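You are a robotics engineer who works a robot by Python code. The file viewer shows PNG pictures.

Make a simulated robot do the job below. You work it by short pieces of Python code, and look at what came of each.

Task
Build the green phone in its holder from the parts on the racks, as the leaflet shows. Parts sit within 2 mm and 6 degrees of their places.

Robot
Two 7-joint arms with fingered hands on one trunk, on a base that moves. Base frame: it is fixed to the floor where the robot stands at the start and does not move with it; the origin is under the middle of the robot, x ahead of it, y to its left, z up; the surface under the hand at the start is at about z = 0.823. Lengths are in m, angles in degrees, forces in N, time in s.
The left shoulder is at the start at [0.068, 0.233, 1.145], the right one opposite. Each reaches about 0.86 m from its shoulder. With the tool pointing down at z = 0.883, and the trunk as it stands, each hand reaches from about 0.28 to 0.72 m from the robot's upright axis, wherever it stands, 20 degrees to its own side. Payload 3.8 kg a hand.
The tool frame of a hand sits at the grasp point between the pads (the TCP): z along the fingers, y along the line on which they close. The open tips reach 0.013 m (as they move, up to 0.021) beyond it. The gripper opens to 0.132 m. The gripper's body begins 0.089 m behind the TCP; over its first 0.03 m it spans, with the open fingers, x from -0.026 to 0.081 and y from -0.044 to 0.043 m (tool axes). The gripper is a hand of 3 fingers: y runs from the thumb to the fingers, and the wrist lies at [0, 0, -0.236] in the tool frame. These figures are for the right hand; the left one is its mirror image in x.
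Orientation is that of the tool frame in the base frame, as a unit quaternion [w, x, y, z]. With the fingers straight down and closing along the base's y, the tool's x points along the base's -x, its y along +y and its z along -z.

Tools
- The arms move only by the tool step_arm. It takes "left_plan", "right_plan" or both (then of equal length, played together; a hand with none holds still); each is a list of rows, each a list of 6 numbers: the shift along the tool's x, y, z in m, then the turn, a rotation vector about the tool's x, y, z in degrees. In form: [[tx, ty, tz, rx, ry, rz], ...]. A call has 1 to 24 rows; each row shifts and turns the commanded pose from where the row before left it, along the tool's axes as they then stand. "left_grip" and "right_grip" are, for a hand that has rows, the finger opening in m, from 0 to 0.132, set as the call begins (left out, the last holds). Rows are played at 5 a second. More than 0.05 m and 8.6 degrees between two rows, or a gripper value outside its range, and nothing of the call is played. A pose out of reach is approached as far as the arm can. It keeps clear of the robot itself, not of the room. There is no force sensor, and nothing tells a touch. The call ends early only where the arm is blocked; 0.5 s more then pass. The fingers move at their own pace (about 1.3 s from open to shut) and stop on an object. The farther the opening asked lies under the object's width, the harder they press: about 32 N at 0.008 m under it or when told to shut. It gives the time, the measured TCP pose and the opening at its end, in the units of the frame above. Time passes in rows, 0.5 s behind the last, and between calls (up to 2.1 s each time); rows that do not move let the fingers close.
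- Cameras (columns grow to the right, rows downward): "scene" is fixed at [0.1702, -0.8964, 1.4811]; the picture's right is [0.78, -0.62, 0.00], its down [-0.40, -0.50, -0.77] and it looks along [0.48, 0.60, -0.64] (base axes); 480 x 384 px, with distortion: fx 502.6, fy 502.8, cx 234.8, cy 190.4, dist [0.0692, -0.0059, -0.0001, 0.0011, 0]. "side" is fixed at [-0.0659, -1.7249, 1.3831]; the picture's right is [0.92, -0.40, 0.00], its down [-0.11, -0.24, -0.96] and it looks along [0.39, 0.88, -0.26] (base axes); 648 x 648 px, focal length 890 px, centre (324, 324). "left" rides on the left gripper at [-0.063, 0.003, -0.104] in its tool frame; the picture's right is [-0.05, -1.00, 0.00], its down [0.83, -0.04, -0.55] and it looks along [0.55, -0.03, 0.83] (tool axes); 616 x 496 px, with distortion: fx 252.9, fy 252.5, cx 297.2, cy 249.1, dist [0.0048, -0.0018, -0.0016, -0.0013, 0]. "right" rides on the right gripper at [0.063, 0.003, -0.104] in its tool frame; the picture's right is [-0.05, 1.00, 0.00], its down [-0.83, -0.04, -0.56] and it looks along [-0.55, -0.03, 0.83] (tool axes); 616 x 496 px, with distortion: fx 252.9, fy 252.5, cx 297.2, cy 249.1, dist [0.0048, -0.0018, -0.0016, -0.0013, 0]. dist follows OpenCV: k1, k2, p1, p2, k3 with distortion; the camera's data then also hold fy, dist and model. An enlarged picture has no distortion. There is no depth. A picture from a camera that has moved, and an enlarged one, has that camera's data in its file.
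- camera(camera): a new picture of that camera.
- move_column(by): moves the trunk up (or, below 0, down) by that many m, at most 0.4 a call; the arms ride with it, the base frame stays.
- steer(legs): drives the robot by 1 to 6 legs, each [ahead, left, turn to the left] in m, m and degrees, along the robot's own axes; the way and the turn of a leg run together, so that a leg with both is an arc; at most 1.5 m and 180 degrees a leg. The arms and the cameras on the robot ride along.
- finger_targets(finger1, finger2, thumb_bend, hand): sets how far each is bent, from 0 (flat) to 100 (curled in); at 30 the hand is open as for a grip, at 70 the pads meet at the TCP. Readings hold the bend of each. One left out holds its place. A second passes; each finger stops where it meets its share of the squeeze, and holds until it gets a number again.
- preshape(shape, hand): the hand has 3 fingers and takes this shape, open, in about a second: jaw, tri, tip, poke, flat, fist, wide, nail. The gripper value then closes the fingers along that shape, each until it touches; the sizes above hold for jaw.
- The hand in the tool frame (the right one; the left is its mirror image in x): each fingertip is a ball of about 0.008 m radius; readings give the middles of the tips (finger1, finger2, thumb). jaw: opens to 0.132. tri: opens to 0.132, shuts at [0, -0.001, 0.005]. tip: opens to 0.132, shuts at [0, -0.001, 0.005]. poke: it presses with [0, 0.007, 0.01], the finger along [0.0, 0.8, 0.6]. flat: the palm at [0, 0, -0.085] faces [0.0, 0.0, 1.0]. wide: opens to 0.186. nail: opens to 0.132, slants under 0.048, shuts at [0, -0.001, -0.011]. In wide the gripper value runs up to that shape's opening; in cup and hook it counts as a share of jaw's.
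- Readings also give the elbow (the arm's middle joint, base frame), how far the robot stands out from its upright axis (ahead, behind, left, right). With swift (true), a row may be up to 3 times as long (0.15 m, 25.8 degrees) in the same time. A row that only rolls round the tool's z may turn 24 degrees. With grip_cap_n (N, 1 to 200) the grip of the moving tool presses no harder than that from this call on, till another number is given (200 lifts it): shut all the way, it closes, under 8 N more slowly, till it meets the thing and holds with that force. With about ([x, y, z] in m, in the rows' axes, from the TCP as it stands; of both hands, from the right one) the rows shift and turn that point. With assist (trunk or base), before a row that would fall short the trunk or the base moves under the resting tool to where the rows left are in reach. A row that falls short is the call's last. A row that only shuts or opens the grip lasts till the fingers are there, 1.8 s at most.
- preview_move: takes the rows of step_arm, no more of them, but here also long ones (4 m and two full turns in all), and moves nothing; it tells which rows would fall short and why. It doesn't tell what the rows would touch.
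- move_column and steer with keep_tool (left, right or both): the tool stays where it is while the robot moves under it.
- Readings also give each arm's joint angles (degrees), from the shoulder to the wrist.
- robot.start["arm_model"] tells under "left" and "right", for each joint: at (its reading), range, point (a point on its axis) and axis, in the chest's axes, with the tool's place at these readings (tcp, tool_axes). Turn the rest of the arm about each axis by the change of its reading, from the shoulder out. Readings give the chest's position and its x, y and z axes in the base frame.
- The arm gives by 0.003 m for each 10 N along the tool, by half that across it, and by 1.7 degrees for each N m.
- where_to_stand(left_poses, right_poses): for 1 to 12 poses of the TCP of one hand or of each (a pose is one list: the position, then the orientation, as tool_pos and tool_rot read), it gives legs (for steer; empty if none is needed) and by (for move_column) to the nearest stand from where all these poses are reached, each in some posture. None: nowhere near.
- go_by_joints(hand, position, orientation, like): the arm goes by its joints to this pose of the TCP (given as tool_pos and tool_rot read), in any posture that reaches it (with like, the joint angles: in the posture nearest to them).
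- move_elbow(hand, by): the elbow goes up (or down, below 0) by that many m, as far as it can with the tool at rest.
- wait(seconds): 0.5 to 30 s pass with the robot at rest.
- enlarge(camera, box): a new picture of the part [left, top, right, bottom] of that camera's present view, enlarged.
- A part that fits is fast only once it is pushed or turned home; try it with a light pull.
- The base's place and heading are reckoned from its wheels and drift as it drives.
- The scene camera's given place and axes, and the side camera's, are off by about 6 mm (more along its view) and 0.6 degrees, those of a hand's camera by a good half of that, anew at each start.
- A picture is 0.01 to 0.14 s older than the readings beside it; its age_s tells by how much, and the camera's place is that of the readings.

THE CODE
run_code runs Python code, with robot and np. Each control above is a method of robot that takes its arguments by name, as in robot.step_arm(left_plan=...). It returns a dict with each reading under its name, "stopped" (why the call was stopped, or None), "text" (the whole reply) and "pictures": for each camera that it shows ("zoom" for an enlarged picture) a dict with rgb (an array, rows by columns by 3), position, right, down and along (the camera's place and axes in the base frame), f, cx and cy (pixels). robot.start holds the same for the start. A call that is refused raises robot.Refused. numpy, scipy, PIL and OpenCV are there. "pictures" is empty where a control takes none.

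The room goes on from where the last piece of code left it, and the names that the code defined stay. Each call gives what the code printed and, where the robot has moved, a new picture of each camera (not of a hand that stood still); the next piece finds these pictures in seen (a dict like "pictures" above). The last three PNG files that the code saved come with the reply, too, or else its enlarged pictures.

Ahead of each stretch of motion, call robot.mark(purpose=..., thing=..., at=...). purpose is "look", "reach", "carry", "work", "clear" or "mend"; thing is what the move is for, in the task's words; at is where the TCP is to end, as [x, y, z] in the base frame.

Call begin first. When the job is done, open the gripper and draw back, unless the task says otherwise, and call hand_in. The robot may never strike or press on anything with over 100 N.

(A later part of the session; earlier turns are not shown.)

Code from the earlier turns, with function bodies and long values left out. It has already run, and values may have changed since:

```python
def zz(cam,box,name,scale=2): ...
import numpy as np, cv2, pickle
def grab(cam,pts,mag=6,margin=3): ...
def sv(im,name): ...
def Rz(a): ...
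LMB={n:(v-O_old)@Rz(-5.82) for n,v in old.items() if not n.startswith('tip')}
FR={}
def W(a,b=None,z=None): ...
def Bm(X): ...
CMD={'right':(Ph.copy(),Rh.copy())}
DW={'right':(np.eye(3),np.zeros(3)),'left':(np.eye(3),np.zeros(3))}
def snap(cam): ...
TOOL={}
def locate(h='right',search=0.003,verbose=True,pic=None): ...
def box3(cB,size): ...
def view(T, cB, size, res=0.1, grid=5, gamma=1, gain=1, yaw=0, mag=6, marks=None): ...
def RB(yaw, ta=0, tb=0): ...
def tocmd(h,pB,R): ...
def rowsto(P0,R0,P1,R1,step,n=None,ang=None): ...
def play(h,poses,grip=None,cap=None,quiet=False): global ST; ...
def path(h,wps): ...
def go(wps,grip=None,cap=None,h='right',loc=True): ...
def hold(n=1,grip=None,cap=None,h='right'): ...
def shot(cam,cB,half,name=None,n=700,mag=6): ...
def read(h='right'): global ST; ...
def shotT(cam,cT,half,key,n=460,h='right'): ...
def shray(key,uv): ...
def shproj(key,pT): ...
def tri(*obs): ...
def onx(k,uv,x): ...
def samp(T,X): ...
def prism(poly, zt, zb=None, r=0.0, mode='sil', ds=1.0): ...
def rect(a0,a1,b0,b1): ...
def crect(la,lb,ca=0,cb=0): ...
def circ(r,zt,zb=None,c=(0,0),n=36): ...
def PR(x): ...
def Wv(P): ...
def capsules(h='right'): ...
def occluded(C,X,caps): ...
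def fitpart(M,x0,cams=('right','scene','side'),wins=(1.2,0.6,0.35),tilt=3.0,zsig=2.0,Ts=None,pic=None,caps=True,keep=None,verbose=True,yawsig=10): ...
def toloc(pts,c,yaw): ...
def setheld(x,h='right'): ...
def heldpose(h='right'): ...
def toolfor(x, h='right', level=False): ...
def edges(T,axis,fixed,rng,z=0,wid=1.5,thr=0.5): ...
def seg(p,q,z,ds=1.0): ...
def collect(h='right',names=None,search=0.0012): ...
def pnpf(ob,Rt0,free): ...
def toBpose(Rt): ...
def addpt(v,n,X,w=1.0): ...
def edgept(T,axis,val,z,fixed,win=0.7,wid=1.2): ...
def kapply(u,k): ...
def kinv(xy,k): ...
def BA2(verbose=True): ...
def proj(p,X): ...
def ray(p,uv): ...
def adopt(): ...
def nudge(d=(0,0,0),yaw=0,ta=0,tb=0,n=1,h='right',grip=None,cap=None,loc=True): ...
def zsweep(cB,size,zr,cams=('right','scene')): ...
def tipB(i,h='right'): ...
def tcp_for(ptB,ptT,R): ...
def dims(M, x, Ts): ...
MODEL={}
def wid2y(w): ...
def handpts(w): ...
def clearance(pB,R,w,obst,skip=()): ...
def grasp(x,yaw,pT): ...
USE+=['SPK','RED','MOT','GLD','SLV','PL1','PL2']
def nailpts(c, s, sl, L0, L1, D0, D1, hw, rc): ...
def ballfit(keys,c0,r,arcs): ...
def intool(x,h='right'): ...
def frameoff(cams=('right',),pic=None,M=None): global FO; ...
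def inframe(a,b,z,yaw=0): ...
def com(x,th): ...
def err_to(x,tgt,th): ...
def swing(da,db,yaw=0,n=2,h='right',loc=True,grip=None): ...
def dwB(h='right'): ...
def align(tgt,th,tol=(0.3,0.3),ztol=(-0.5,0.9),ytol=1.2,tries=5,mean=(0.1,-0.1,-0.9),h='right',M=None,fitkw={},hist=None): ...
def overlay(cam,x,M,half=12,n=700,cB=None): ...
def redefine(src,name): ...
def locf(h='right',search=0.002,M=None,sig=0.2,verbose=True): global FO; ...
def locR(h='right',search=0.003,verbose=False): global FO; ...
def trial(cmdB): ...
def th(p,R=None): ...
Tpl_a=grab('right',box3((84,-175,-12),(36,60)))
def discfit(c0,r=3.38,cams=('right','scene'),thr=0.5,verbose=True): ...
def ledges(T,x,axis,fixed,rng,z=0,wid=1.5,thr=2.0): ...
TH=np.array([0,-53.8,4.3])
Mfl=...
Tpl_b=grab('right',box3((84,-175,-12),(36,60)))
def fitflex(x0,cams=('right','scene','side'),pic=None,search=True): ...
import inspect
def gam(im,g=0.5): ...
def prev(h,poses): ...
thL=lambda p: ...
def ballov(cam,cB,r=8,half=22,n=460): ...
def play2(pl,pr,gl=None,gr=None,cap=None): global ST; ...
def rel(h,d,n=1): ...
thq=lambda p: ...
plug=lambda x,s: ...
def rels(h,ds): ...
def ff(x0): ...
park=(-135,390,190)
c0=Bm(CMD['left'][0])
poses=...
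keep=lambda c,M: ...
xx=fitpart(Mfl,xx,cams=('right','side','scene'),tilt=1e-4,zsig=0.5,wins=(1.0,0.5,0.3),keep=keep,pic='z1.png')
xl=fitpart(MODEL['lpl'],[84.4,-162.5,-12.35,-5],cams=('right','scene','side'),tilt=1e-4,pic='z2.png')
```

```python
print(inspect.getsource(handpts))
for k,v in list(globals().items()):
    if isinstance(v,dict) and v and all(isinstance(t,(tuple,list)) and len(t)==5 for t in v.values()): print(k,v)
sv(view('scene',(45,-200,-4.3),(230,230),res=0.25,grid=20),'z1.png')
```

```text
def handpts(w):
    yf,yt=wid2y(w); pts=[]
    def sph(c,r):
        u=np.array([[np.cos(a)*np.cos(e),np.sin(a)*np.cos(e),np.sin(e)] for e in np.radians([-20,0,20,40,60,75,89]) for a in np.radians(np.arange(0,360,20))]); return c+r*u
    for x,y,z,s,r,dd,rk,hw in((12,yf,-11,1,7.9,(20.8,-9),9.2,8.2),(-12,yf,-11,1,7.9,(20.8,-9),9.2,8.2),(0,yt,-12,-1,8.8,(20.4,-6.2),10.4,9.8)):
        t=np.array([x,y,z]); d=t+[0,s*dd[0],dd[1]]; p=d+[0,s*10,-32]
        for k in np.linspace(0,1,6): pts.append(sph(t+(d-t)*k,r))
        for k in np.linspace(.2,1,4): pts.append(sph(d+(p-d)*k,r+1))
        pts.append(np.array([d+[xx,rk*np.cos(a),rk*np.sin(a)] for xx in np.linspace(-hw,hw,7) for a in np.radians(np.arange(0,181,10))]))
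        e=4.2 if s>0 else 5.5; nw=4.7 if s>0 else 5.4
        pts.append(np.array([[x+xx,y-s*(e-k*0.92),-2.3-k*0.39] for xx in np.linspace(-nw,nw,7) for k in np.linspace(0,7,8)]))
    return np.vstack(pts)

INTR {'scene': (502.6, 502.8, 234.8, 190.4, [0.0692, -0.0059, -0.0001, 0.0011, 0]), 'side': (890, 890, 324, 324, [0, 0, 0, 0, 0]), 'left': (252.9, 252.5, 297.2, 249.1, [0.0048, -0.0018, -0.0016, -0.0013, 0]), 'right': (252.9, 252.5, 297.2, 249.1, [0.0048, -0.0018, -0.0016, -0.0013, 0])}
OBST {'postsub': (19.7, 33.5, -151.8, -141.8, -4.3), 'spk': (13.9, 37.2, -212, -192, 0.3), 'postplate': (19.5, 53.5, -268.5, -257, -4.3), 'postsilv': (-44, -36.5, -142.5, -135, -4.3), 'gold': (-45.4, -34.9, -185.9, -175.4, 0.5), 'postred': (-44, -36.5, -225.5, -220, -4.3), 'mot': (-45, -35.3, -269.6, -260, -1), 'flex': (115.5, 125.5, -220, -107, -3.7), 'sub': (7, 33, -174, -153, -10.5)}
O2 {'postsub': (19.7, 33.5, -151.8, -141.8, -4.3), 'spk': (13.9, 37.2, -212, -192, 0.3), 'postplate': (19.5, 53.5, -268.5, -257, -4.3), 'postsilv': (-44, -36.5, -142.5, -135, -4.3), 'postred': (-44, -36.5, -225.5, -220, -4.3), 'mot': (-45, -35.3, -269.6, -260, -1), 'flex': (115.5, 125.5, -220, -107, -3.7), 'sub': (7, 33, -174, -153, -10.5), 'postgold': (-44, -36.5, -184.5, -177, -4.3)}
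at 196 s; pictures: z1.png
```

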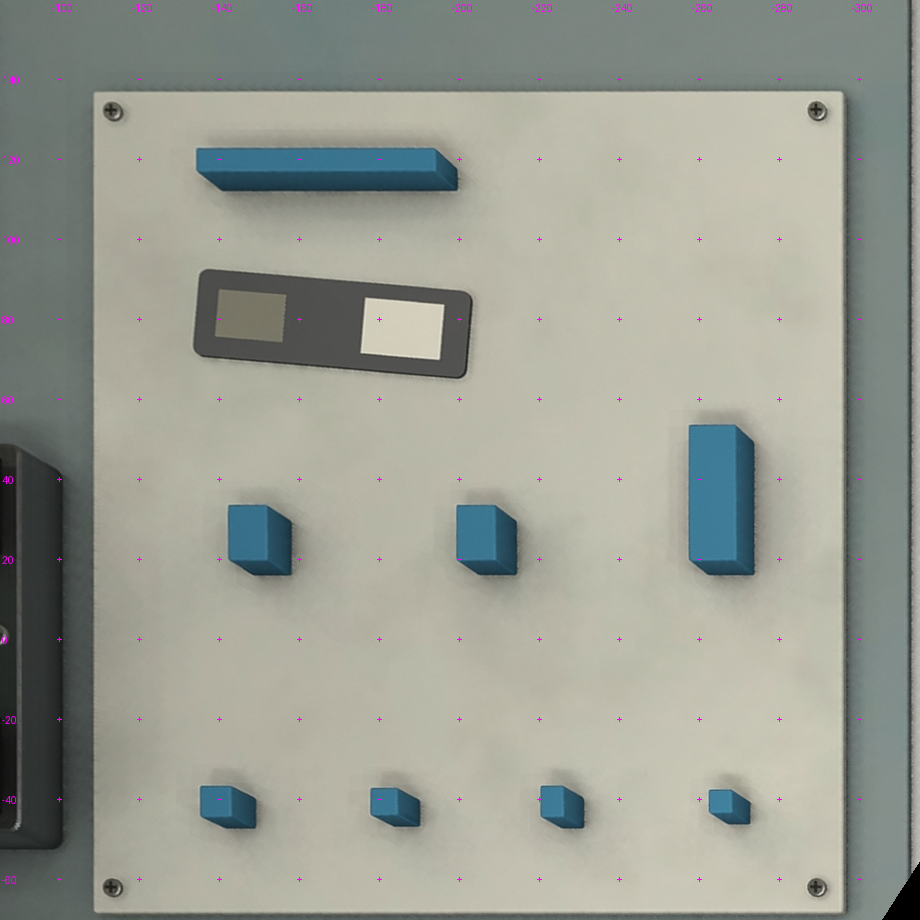

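```python
O3={'postsub':(19.7,33.5,-152,-142,-4.3),'postspk':(19.7,33.5,-209,-199,-4.3),'postplate':(19.5,53.5,-269,-257,-4.3),'postflex':(117,122.8,-194,-134.3,-4.3),'postgold':(-44,-36.5,-184.5,-177,-4.3)}
print('in place',clearance((83.7,-162.1,-15.9),RB(85),0.027,O3))
for yaw in (85,90):
    for a in (72,68,64,60):
        print(yaw,a,[(b,min(list(clearance((a,b,-15.9),RB(yaw),0.027,O3).values())+[6])) for b in (-162,-170,-173,-176,-179,-182)])
T=grab('scene',box3((83.7,-162.1,-12.6),(40,90)))
xl2=fitpart(MODEL['lpl'],xl,Ts={'right':Tpl_a},tilt=1e-4,zsig=0.02,caps=False); dims(MODEL['lpl'],xl2,{'right':Tpl_a})
xl3=fitpart(MODEL['lpl'],xl,Ts={'right':Tpl_b},tilt=1e-4,zsig=0.02,caps=False); dims(MODEL['lpl'],xl3,{'right':Tpl_b})
```

```text
in place {'postflex': -1.4}
85 72 [(-162, 6), (-170, 6), (-173, 6), (-176, 6), (-179, 5.8), (-182, 5.1)]
85 68 [(-162, 3.8), (-170, 4.3), (-173, 4.6), (-176, 4.8), (-179, 3.3), (-182, 2.1)]
85 64 [(-162, 1.4), (-170, 1.6), (-173, 1.8), (-176, 2.1), (-179, 2.4), (-182, 0.4)]
85 60 [(-162, -0.2), (-170, -0.2), (-173, -0.1), (-176, 1.3), (-179, 2.1), (-182, -0.7)]
90 72 [(-162, 6), (-170, 6), (-173, 6), (-176, 6), (-179, 6), (-182, 6)]
90 68 [(-162, 3.3), (-170, 3.3), (-173, 3.4), (-176, 4.3), (-179, 3.3), (-182, 3.3)]
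90 64 [(-162, 0.7), (-170, 0.7), (-173, 1.1), (-176, 2.9), (-179, 0.7), (-182, 0.7)]
90 60 [(-162, -0.4), (-170, -0.4), (-173, 0.8), (-176, 2.8), (-179, -0.2), (-182, -0.4)]
part a,b,z [  83.66 -162.25  -12.65] yaw -4.85 tilt(a,b) 0.00 0.00 sd [0.06 0.05 0.01 0.17 0.   0.  ] [('right', 97, 0.065)]
    right {(0, -1, np.float64(34.45)): -0.02, (1, 0, np.float64(11.1)): -0.1, (0, 1, np.float64(34.45)): -0.6, (-1, 0, np.float64(11.1)): -0.14}
part a,b,z [  83.61 -162.37  -12.65] yaw -4.65 tilt(a,b) 0.00 0.00 sd [0.05 0.04 0.01 0.12 0.   0.  ] [('right', 91, 0.064)]
    right {(0, -1, np.float64(34.45)): 0.0, (1, 0, np.float64(11.1)): -0.12, (0, 1, np.float64(34.45)): -0.6, (-1, 0, np.float64(11.1)): -0.12}
at 196 s; pictures: 4783_zoom.png
```

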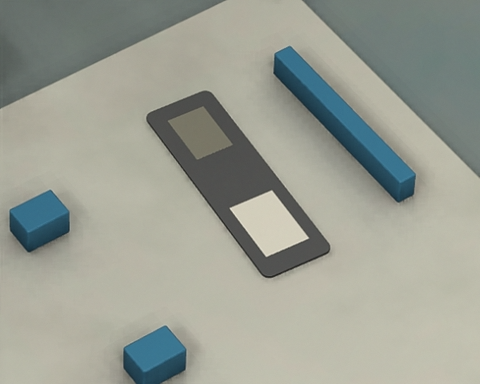

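```python
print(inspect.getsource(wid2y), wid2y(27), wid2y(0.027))
print('in place',clearance((83.7,-162.1,-15.9),RB(85),27,O3))
for yaw in (80,85,90):
    for a in (68,66,64,62,60,58):
        print(yaw,a,[(b,min(list(clearance((a,b,-15.9),RB(yaw),27,O3).values())+[6])) for b in (-162,-170,-173,-176,-179,-182,-185)])
```

```text
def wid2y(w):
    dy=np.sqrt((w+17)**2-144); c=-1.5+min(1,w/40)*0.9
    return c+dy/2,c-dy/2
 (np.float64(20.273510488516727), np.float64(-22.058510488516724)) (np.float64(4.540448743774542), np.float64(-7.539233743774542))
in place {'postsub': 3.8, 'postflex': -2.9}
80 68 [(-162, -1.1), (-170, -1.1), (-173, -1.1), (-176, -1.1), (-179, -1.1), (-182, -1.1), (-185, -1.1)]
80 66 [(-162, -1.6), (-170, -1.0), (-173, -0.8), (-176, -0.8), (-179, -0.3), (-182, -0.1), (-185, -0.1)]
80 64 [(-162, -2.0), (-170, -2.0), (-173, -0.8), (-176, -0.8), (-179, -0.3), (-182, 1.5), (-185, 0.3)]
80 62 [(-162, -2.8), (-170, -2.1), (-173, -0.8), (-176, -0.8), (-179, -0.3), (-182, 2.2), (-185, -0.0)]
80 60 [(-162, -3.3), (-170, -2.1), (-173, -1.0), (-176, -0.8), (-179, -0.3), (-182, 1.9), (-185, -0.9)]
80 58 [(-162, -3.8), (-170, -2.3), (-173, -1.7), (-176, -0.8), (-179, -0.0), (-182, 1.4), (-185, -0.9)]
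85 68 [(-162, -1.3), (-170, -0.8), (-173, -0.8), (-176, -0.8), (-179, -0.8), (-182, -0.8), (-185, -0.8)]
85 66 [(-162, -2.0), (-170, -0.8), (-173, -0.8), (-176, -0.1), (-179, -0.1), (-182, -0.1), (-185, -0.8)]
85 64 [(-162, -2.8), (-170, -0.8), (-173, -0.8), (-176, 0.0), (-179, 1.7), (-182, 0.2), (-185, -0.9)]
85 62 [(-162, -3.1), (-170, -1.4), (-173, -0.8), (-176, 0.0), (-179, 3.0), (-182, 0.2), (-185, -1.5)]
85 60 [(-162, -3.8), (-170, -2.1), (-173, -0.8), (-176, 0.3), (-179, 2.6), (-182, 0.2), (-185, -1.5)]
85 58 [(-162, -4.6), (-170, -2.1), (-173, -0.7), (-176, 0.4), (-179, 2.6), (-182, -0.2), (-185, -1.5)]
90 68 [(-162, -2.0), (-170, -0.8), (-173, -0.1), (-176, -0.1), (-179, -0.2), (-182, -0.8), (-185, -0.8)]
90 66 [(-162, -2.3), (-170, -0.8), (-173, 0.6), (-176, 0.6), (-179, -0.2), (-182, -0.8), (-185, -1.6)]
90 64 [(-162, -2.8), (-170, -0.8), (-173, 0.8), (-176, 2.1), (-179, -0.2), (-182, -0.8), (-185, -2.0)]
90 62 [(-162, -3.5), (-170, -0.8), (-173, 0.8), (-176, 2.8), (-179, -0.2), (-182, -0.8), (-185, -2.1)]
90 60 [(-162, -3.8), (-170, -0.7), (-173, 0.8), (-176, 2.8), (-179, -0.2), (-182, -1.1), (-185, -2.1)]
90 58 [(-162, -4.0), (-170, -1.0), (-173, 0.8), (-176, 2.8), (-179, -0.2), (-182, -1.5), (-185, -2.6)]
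at 196 s; pictures: none, as the robot has not moved
```

```python
xl=np.array([83.65,-162.25,-12.65,-4.8,0,0]); MODEL['lpl']=prism(crect(21.95,68.85),0,-0.8,r=2.0)
Rd=RB(85.2,0.75,9); thd=lambda p:tcp_for(p,TH,Rd)
DW['right']=(np.eye(3),Rz(FR['yaw'])@np.array([-1.3,0.5,-0.5])/1000)
pb=PR(xl)@np.array([10.1,2.8,0])+xl[:3]; print(pb)
c0=Bm(CMD['right'][0]); R0=CMD['right'][1]
hover=thd((pb[0],pb[1],0.5))
robot.mark(purpose='reach',thing='lower plate',at=[float(v) for v in W(thd((pb[0],pb[1],-5.4)))])
P,R=CMD['right']
first=[(P+[0,0,dz],R) for dz in (0.002,0.005,0.010,0.018)]
CM=CMD['right']; CMD['right']=first[-1]
rest=path('right',[(thd((30,-92,30)),RB(89,0.2,3.5),40),(thd((78,-143,22)),Rd,38),(thd((91,-157,10)),Rd,25),(hover,Rd,10)])
CMD['right']=CM
play('right',first+rest)
locate(); print('thumb',tipB(2))
xf=fitflex([5.5,-9.5,5.25,-0.4,0,0],cams=('scene','side'),search=0,pic='z1.png'); print(plug(xf,-1),plug(xf,1))
xl=fitpart(MODEL['lpl'],xl,tilt=1e-4,zsig=0.1)
c=tipB(2); sv(np.hstack([ballov('right',c,8.8),ballov('side',c,8.8),ballov('scene',c,8.8)]),'z2.png')
```

```text
[  93.94887584 -160.30496621  -12.65      ]
t 198.7 stop None B [  39.74 -157.83   12.55] cmd [  42.97 -156.41   13.69] roterr [ 0.07  0.03 -0.13] w 0.0912 bend [43.0, 43.0, 43.0] tips [[0.0124, 0.0534, 0.0052], [-0.0119, 0.053, 0.0064], [-0.0001, -0.0538, 0.0048]] q [89.0, 77.0, -75.7, 66.8, -78.8, 87.6, 20.0] chest [0.0257, 0.0007, 1.1234]
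true TCP B [  39.85 -159.49   15.88] yaw 85.32 tilt(b,a) 8.94 0.97 | true-cmd [-3.13 -3.07  2.19] | sd [0.3  0.22 0.91] P1:0.2 PL1:0.2
thumb [  92.07732856 -163.55227447    2.73129608]
part a,b,z [ 5.19 -8.61  5.06] yaw -0.85 tilt(a,b) 0.35 0.53 sd [0.1  0.25 0.17 0.09 0.12 0.65] [('scene', 169, 0.053), ('side', 184, 0.13)]
[  4.39917343 -61.60719011   4.74142726] [ 5.97213066 44.37927907  5.36924603]
part a,b,z [  82.86 -163.42  -11.52] yaw -4.86 tilt(a,b) 0.00 0.00 sd [0.04 0.05 0.1  0.06 0.   0.  ] [('right', 80, 0.026), ('scene', 139, 0.134), ('side', 138, 0.048)]
at 199 s; pictures: scene, right, side, z1.png, z2.png
```

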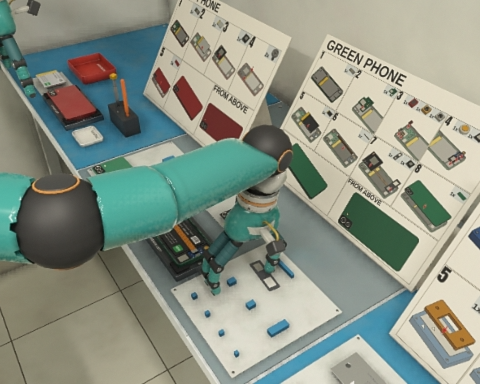

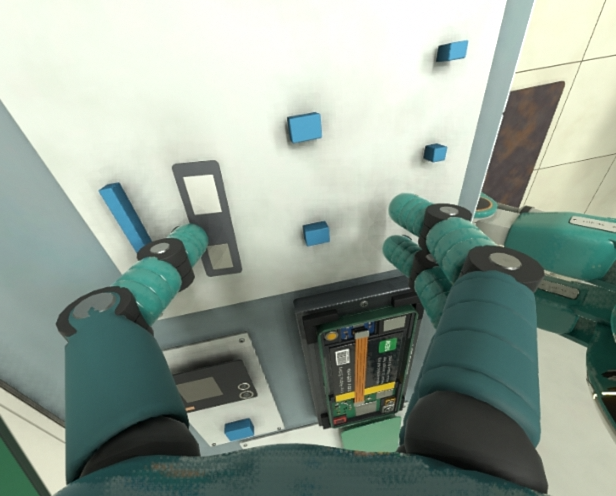

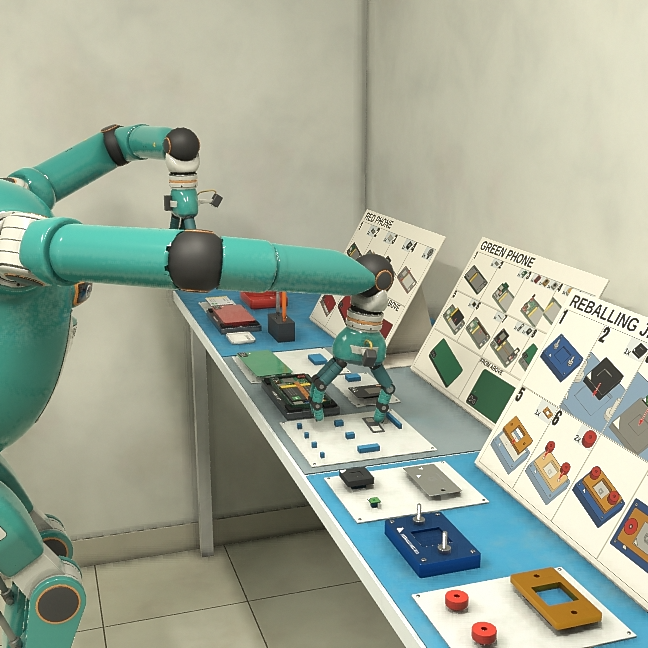

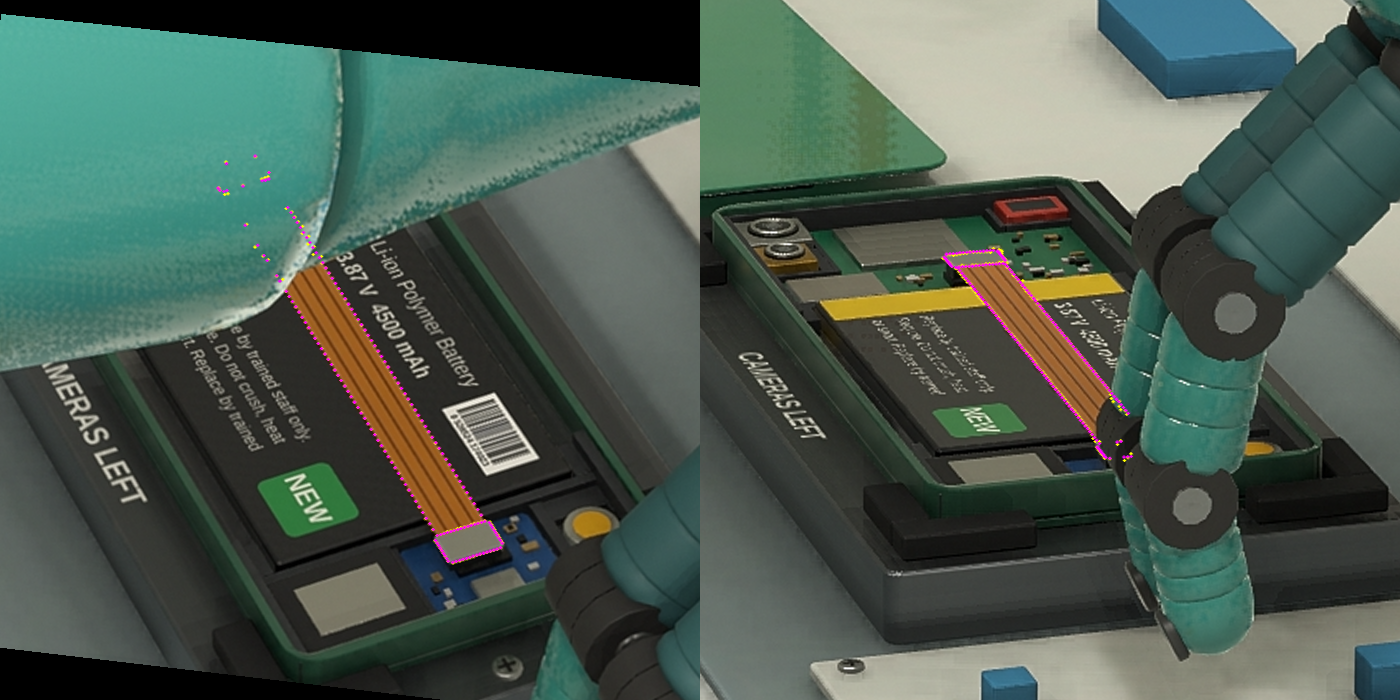

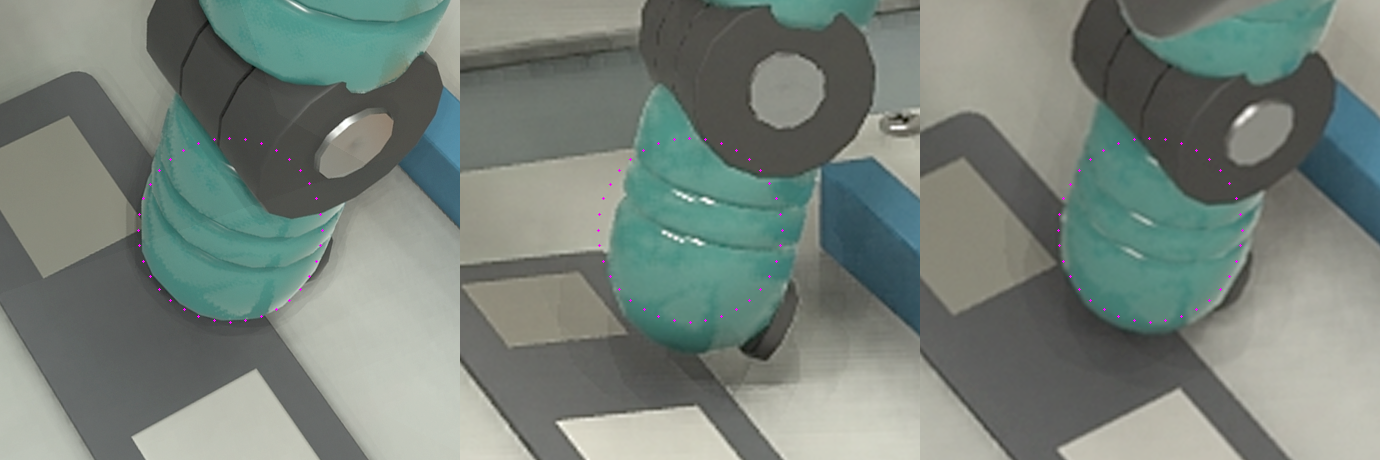

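```python
DW['right']=(np.eye(3),Rz(FR['yaw'])@np.array([-1.8,-0.2,-0.6])/1000)
locate(search=0.004,pic='z1.png'); print(tipB(2))
print({k:np.round(LMB[k]*1000,1).tolist() for k in USE})
```

```text
true TCP B [  41.15 -157.43   11.41] yaw 85.19 tilt(b,a) 8.97 0.70 | true-cmd [-1.82 -1.02 -2.28] | sd [0.1  0.08 0.18] B2:0.5 H1:0.7 P1:0.8 P2:0.2 SH2:1.3 PL1:0.4
[  93.36820188 -161.68659291   -1.74488455]
{'S1': [-59.2, -106.4, -12.2], 'S2': [-59.2, -284.9, -12.2], 'S3': [137.4, -106.4, -12.2], 'S4': [137.5, -284.9, -12.2], 'B1': [93.3, 101.1, -12.3], 'B2': [93.3, -62.3, -12.2], 'B3': [167.5, -62.3, -12.2], 'B4': [167.5, 101.1, -12.2], 'L1': [-57.2, 291.2, -12.2], 'L2': [-57.2, 123.0, -12.2], 'L3': [137.4, 123.1, -12.2], 'L4': [137.4, 291.6, -12.2], 'H1': [-0.0, -86.4, -1.0], 'P1': [104.7, -2.0, -3.4], 'P2': [103.3, -15.9, -3.4], 'C1': [-45.1, 275.2, -1.9], 'C2': [-45.8, 261.3, -1.9], 'T1': [-44.1, 19.6, -2.6], 'T2': [-44.1, -15.9, -2.6], 'SH2': [122.5, -39.4, -3.5], 'PL1': [84.5, -170.0, -12.4], 'PL2': [86.5, -151.0, -12.4]}
at 199 s; pictures: z1.png
```

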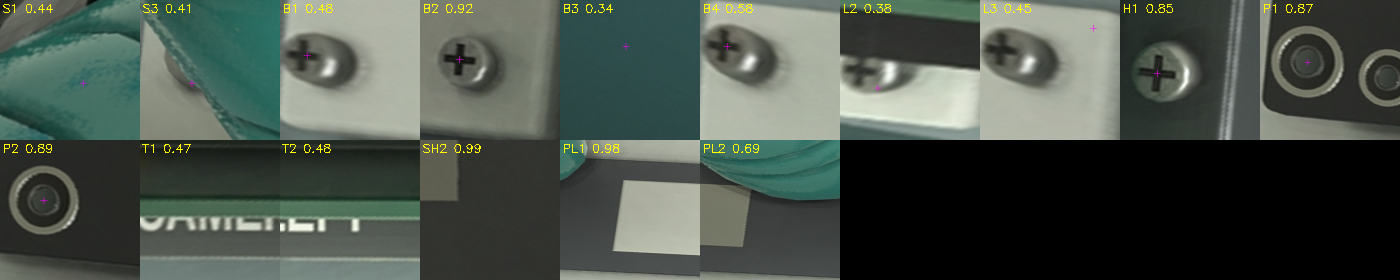

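```python
locate(search=0.002); print(tipB(2))
xl=fitpart(MODEL['lpl'],[83.65,-162.25,-12.65,-4.8],tilt=1e-4,zsig=0.1)
xf=fitpart(Mfl,[5.3,-9,5.2,-0.7,0,0],cams=('right','scene','side'),tilt=0.3,zsig=0.3,wins=(1.0,0.5,0.3),pic='z1.png'); print(plug(xf,-1),plug(xf,1))
sv(np.hstack([gam(shot('right',(5,-62,4),12)),gam(shot('scene',(5,-62,4),12))]),'z2.png')
sv(np.hstack([gam(shot('right',(5,43,4),12)),gam(shot('side',(5,43,4),12))]),'z3.png')
```

```text
true TCP B [  41.26 -157.47   11.2 ] yaw 85.23 tilt(b,a) 9.05 0.83 | true-cmd [-1.72 -1.06 -2.49] | sd [0.06 0.08 0.11] B1:0.3 B2:0.7 B4:0.5 L2:1.9 L3:0.7 H1:0.7 P1:0.7 P2:0.5 SH2:1.1 PL1:1.5
[  93.45914141 -161.65319662   -2.03476025]
part a,b,z [  83.55 -162.33  -12.41] yaw -4.89 tilt(a,b) 0.00 -0.00 sd [0.03 0.05 0.07 0.05 0.   0.  ] [('right', 135, 0.027), ('scene', 137, 0.041), ('side', 129, 0.013)]
part a,b,z [ 5.02 -9.    5.36] yaw -1.06 tilt(a,b) 0.11 -0.39 sd [0.03 0.11 0.05 0.04 0.05 0.52] [('right', 224, 0.106), ('scene', 168, 0.092), ('side', 185, 0.136)]
[  4.0344194  -61.98823176   5.25770726] [ 5.99957533 43.99334067  5.46857945]
at 199 s; pictures: z1.png, z2.png, z3.png
```

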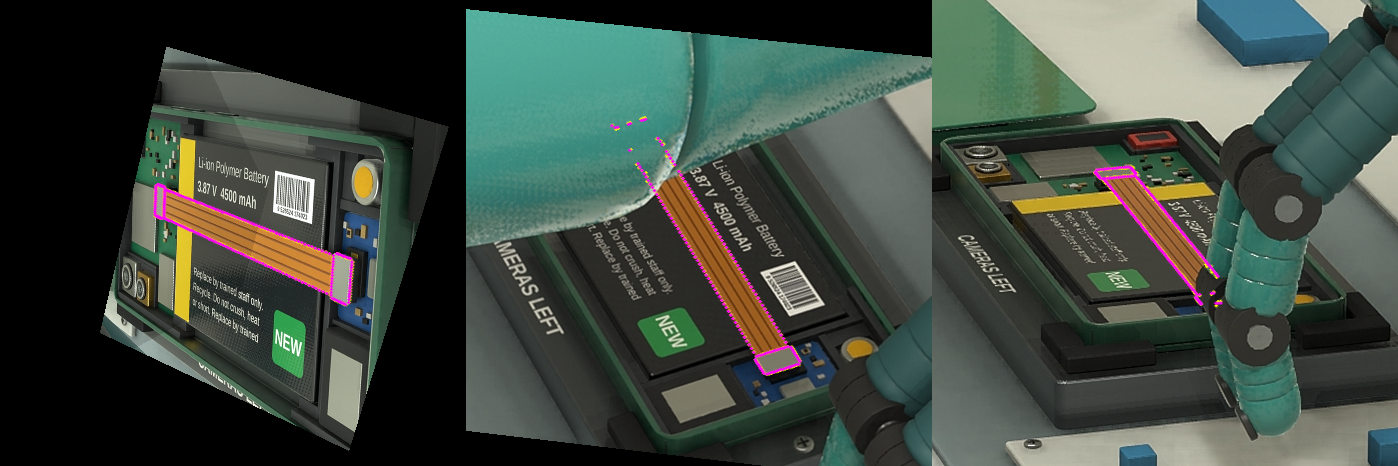

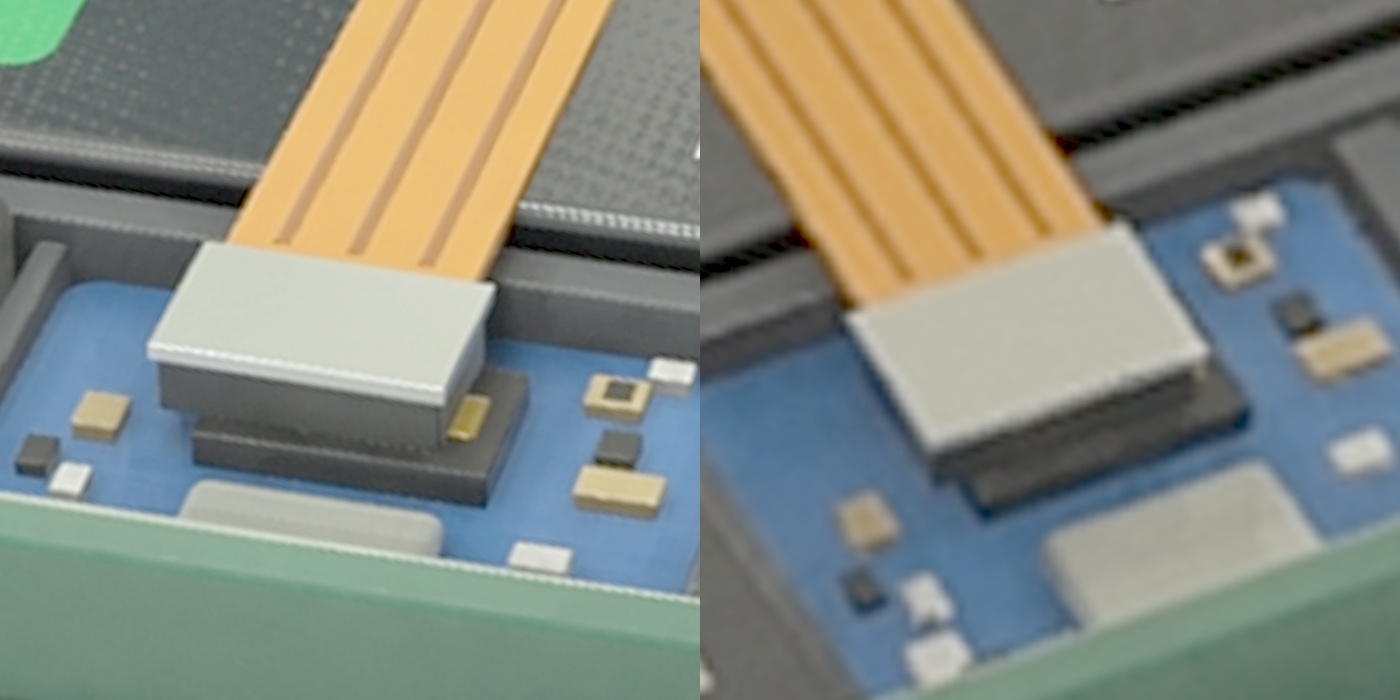

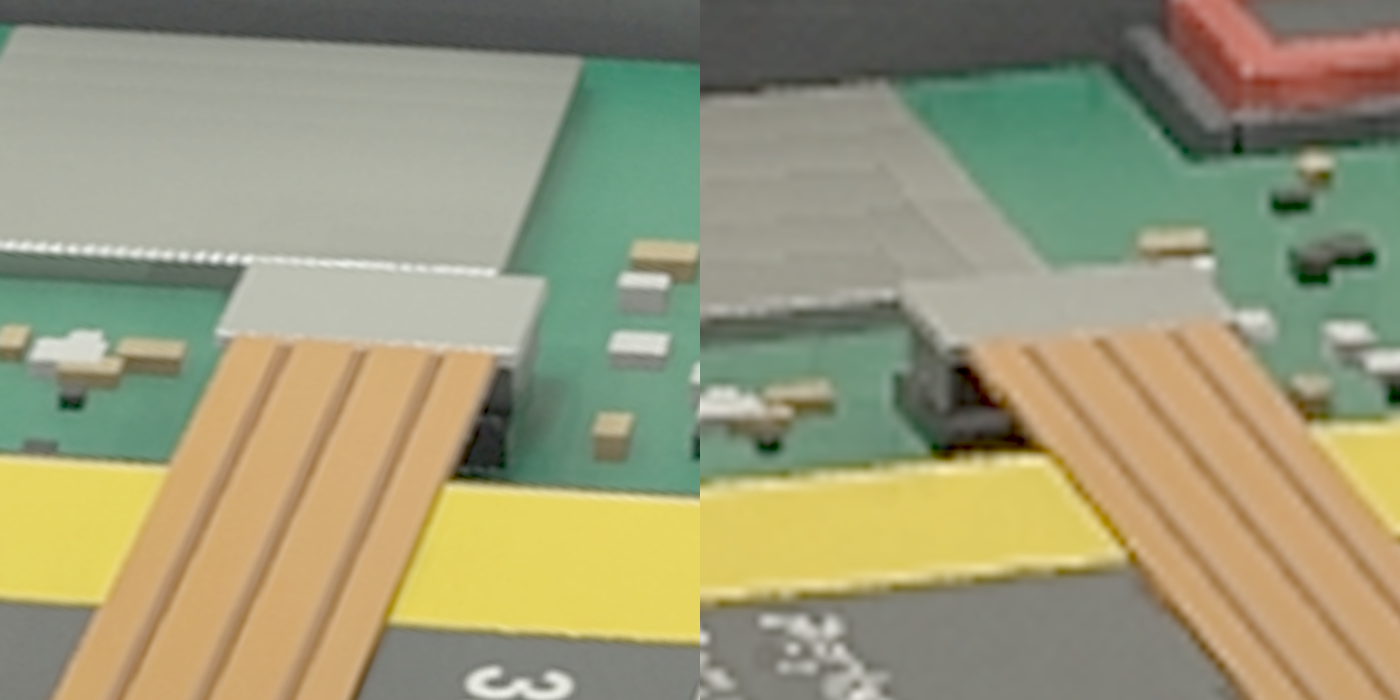

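```python
nudge((0.9,1.8,-3.9),n=3); print(tipB(2))
xl=fitpart(MODEL['lpl'],xl,tilt=1e-4,zsig=0.1)
sv(np.hstack([gam(shot('side',(95,-160,-10),12)),gam(shot('scene',(95,-160,-10),12))]),'z2.png')
```

```text
t 199.6 stop None B [  40.42 -153.74   10.35] cmd [  43.87 -154.61    9.79] roterr [ 0.06 -0.13 -0.14] w 0.0912 bend [43.0, 43.0, 43.0] tips [[0.0124, 0.0534, 0.0052], [-0.0119, 0.053, 0.0064], [-0.0001, -0.0538, 0.0048]] q [89.0, 76.6, -75.7, 66.9, -78.9, 87.4, 20.3] chest [0.0256, 0.0008, 1.1234]
true TCP B [  43.37 -152.3     5.14] yaw 85.10 tilt(b,a) 9.10 0.67 | true-cmd [-0.5   2.32 -4.66] | sd [0.23 0.2  0.75] P2:0.2 PL1:0.1
[  95.54731844 -156.63877475   -8.13718106]
part a,b,z [  84.19 -161.13  -13.29] yaw -5.03 tilt(a,b) 0.00 -0.00 sd [0.03 0.05 0.1  0.07 0.   0.  ] [('right', 99, 0.04), ('scene', 135, 0.166), ('side', 121, 0.101)]
at 200 s; pictures: scene, right, side, z2.png
```

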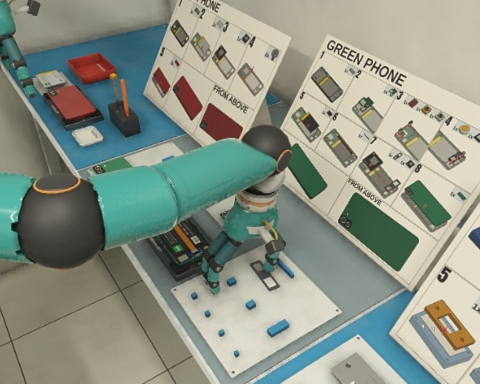

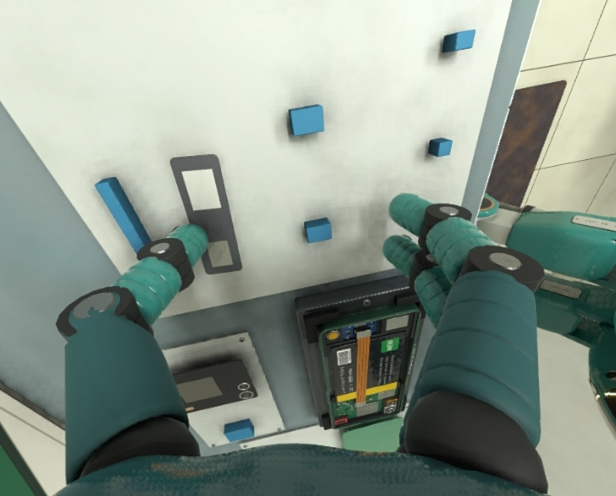

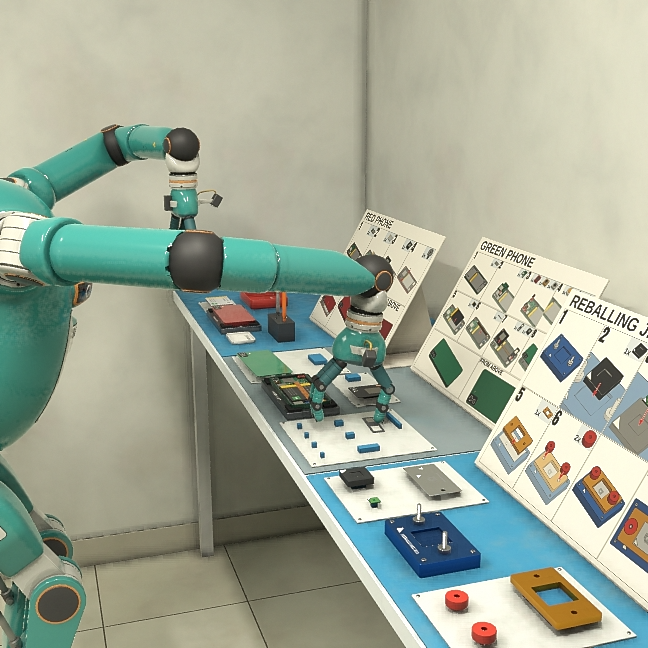

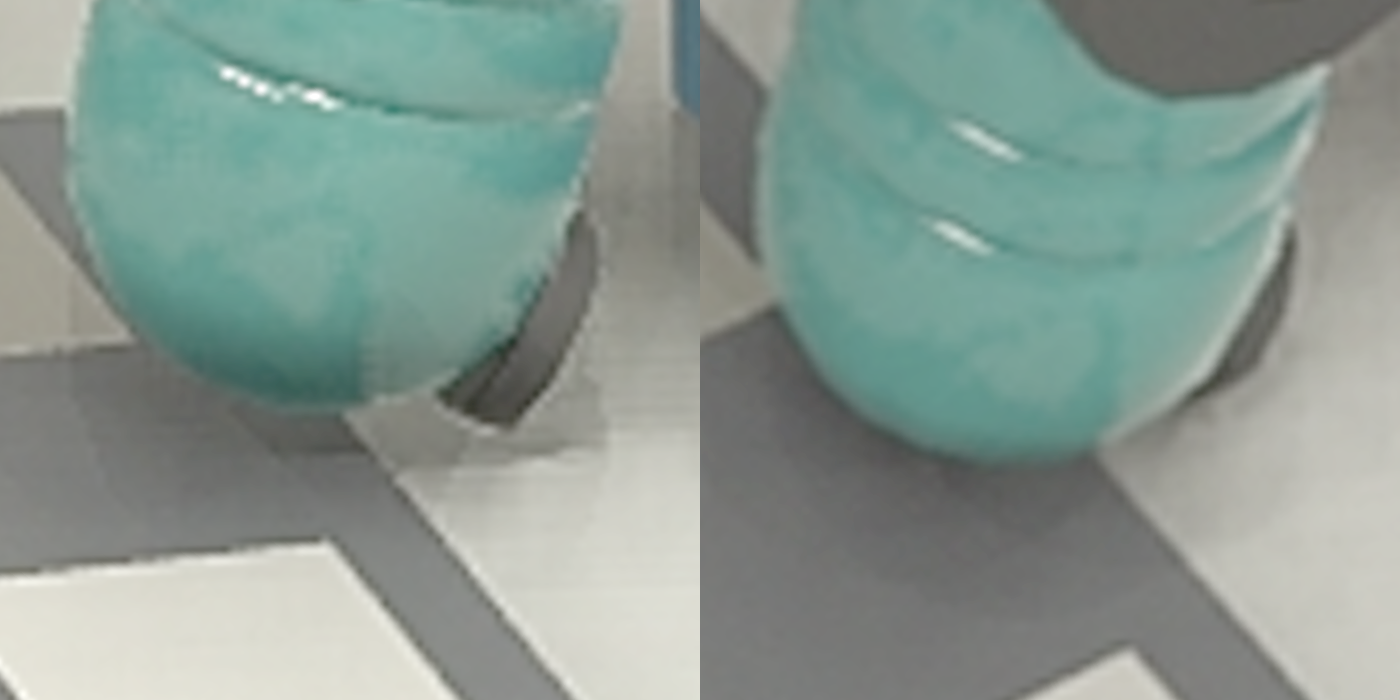

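```python
redefine('''
def loc2(h='right',search=0.003,verbose=True,pic=None):
    rd=np.array(ST[h+'_tool_pos'])-CMD[h][0]; Rb=Rz(FR['yaw']); best=None
    for pr in ((np.eye(3),rd+Rb@np.array([0.9,0,-0.9])/1000),(np.eye(3),Rb@np.array([-1.5,0,-0.6])/1000)):
        DW[h]=pr; locate(h,search=search,verbose=False); n=len(LASTOB)
        if best is None or n>best[0]: best=(n,DW[h])
        if n>=5: break
    DW[h]=best[1]
    return locate(h,search=0.002,verbose=verbose,pic=pic)
''','loc2')
loc2(); print(tipB(2))
xl=fitpart(MODEL['lpl'],[83.55,-162.3,-12.45,-4.9],tilt=1e-4,zsig=0.1)
```

```text
true TCP B [  42.07 -154.32    9.27] yaw 85.25 tilt(b,a) 9.00 0.79 | true-cmd [-1.8   0.3  -0.52] | sd [0.06 0.08 0.12] B1:0.3 B2:0.7 B4:0.4 L3:0.2 H1:1.0 P1:1.1 P2:0.4 SH2:0.9 PL1:0.8
[  94.28644268 -158.490395     -3.91624488]
part a,b,z [  83.55 -162.3   -12.42] yaw -4.91 tilt(a,b) 0.00 -0.00 sd [0.02 0.05 0.05 0.05 0.   0.  ] [('right', 135, 0.019), ('scene', 137, 0.031), ('side', 128, 0.018)]
at 200 s; pictures: 4946_zoom.png, 4948_zoom.png, 4950_zoom.png
```

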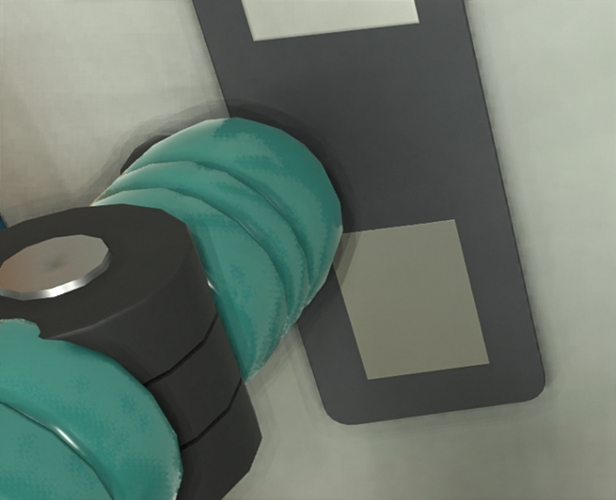

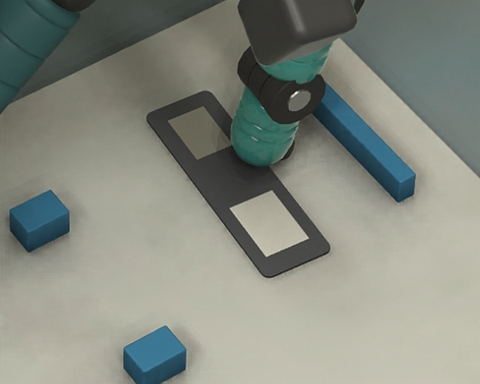

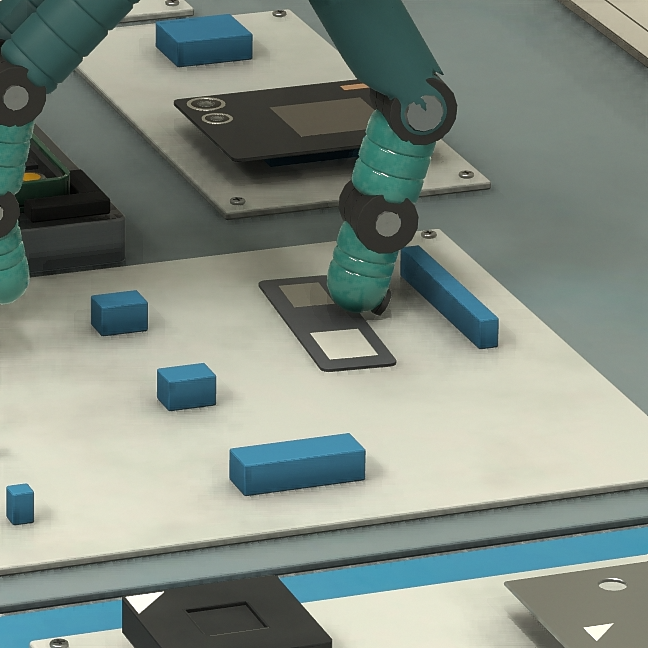

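```python
robot.mark(purpose='work',thing='lower plate',at=[float(v) for v in W(thd((70,-164.5,-5.2)))])
ds=[(0,-1.2,-1.2),(0,-1.7,-2.1),(-1.5,-1.9,-2.1)]+[(-1.5-22.5*k/7,-1.9-4*k/7,-2.1) for k in range(1,8)]+[(-23.6,-5.9,-0.5),(-23,-5.9,5)]
play('right',rels('right',ds))
USE=[u for u in USE if u not in('PL1','PL2')]
loc2(); print(tipB(2))
def search_fit(M,x0,cams=('right','scene','side'),da=(0,),db=(0,),dy=(0,),zsig=0.1,tilt=1e-4,pic=None,keep=None,caps=True):
    best=None; Ts=None; x0=np.array(list(x0)+[0]*(6-len(x0)),float)
    ext=np.abs(M[:,:2]).max(0)+4+max(np.abs(da).max(),np.abs(db).max())
    Ts={c:grab(c,Wv(np.array([[i*ext[0],j*ext[1],k] for i in(-1,0,1) for j in(-1,0,1) for k in(-5,3)])@PR(x0).T+x0[:3])) for c in cams}
    for a in da:
        for b in db:
            for y in dy:
                xx=fitpart(M,x0+[a,b,0,y,0,0],Ts=Ts,tilt=tilt,zsig=zsig,wins=(1.5,0.7),verbose=False,keep=keep,caps=caps)
                R=PR(xx); sc=sum((np.abs(((L@R.T+xx[:3]-Y)*m).sum(1))<0.2).sum() for c,L,Y,m,sg in LASTD)
                if best is None or sc>best[0]: best=(sc,xx)
    return fitpart(M,best[1],Ts=Ts,tilt=tilt,zsig=zsig,wins=(0.7,0.35),pic=pic,keep=keep,caps=caps)
xl=search_fit(MODEL['lpl'],[61,-166,-12.45,-4.9],da=(-2,0,2),db=(-2.5,0,2.5),dy=(-4,0,4),pic='z1.png')
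```

```text
t 202.5 stop None B [  17.77 -159.2    15.35] cmd [  20.87 -160.51   14.79] roterr [ 0.06 -0.14  0.02] w 0.0911 bend [43.0, 43.0, 43.0] tips [[0.0124, 0.0534, 0.0052], [-0.0119, 0.053, 0.0064], [-0.0001, -0.0529, 0.0049]] q [87.5, 81.6, -75.1, 74.3, -78.3, 86.5, 22.7] chest [0.0255, 0.0008, 1.1234]
true TCP B [  18.86 -160.16   14.38] yaw 85.22 tilt(b,a) 9.00 0.79 | true-cmd [-2.02  0.36 -0.41] | sd [0.08 0.1  0.12] B1:0.5 B2:0.9 L2:1.2 L3:0.7 H1:0.5 P1:0.3 P2:0.4 T1:0.8 SH2:1.2
[  70.16668114 -164.28310913    1.22957339]
part a,b,z [  57.4  -167.54  -12.39] yaw -4.80 tilt(a,b) 0.00 -0.00 sd [0.02 0.06 0.05 0.05 0.   0.  ] [('right', 139, 0.029), ('scene', 143, 0.032), ('side', 148, 0.048)]
at 202 s; pictures: scene, right, side, z1.png
```

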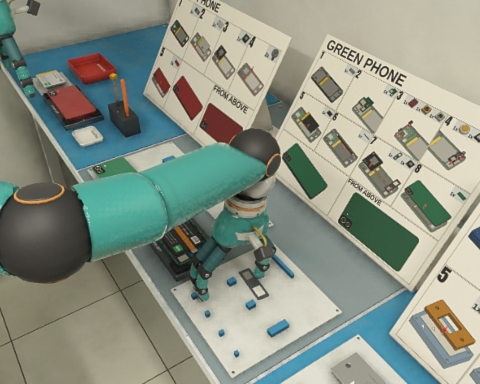

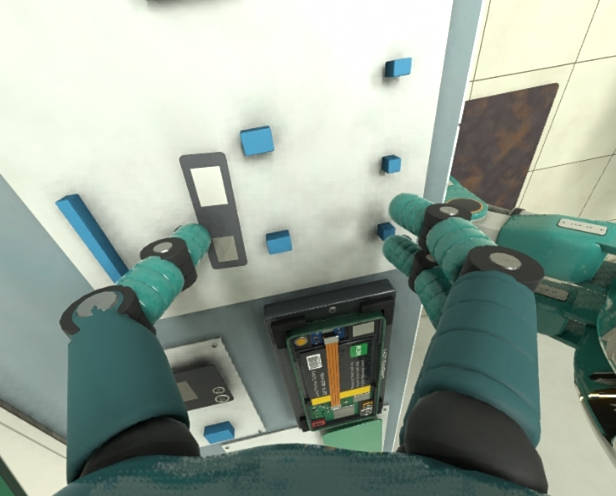

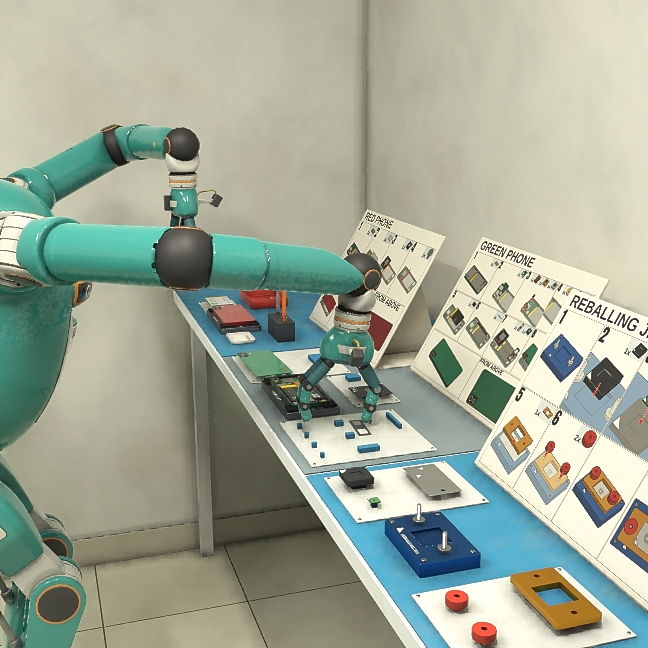

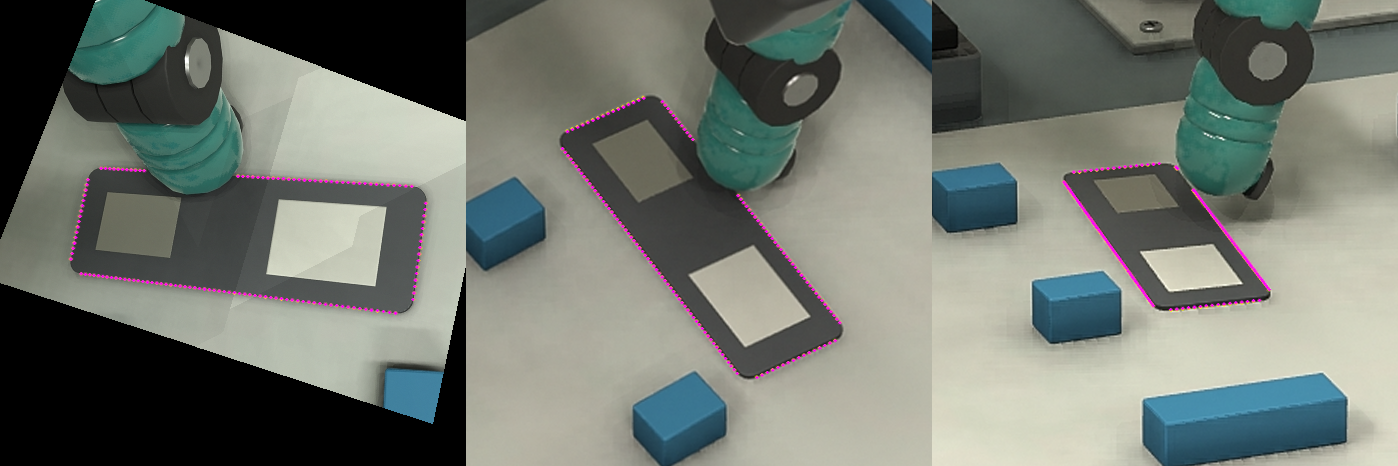

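```python
best=[]
for s in np.arange(-14,-7,0.5):
    p=PR(xl)@np.array([-0.25,s,0])+xl[:3]; best.append((min(list(clearance((p[0],p[1],-15.8),RB(85.2),24,O3).values())+[6]),s))
print(best)
s=-11.0; pg=PR(xl)@np.array([-0.25,s,0])+xl[:3]; print(pg)
DW['right']=(np.eye(3),Rz(FR['yaw'])@np.array([-1.8,0.3,-0.5])/1000)
robot.mark(purpose='reach',thing='lower plate',at=[float(v) for v in W((pg[0],pg[1],-15.8))])
go([((42,-171,12),RB(85.2,0.3,3),14),((pg[0],pg[1],2),RB(85.2),11),((pg[0],pg[1],-6),RB(85.2),8)],grip=0.024,loc=False)
loc2()
xl=fitpart(MODEL['lpl'],xl,tilt=1e-4,zsig=0.1)
print(intool(xl), clearance(Bm(TOOL['right'][0])*[1,1,0]+[0,0,-15.8],TOOL['right'][1],24,O3))
```

```text
[(-0.0, np.float64(-14.0)), (0.5, np.float64(-13.5)), (1.0, np.float64(-13.0)), (1.5, np.float64(-12.5)), (2.0, np.float64(-12.0)), (2.5, np.float64(-11.5)), (2.9, np.float64(-11.0)), (2.7, np.float64(-10.5)), (2.2, np.float64(-10.0)), (1.7, np.float64(-9.5)), (1.2, np.float64(-9.0)), (0.7, np.float64(-8.5)), (0.2, np.float64(-8.0)), (-0.3, np.float64(-7.5))]
[  56.22586467 -178.4773922   -12.39009604]
t 204.0 stop None B [  56.23 -178.24   -5.05] cmd [  58.03 -178.78   -5.5 ] roterr [-0.07  0.09  0.  ] w 0.0295 bend [68.0, 68.0, 50.0] tips [[0.0117, 0.0207, -0.0111], [-0.0122, 0.0212, -0.0105], [0.0008, -0.0233, -0.0126]] q [84.8, 80.9, -74.3, 71.6, -82.1, 76.8, 20.5] chest [0.0256, 0.0008, 1.1234]
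true TCP B [  56.3  -178.94   -5.7 ] yaw 85.27 tilt(b,a) 0.17 -0.15 | true-cmd [-1.73 -0.16 -0.2 ] | sd [0.31 0.22 0.38] S3:0.2 B2:0.0 P1:0.6 P2:0.4 SH2:0.6
part a,b,z [  57.47 -167.42  -12.46] yaw -4.80 tilt(a,b) 0.00 -0.00 sd [0.02 0.05 0.06 0.05 0.   0.  ] [('right', 158, 0.044), ('scene', 102, 0.029), ('side', 118, 0.072)]
[-11.6   -0.23   6.72] {'postsub': 3.7, 'postspk': 2.5}
at 204 s; pictures: scene, right, side, 5017_zoom.png, 5019_zoom.png, 5021_zoom.png
```

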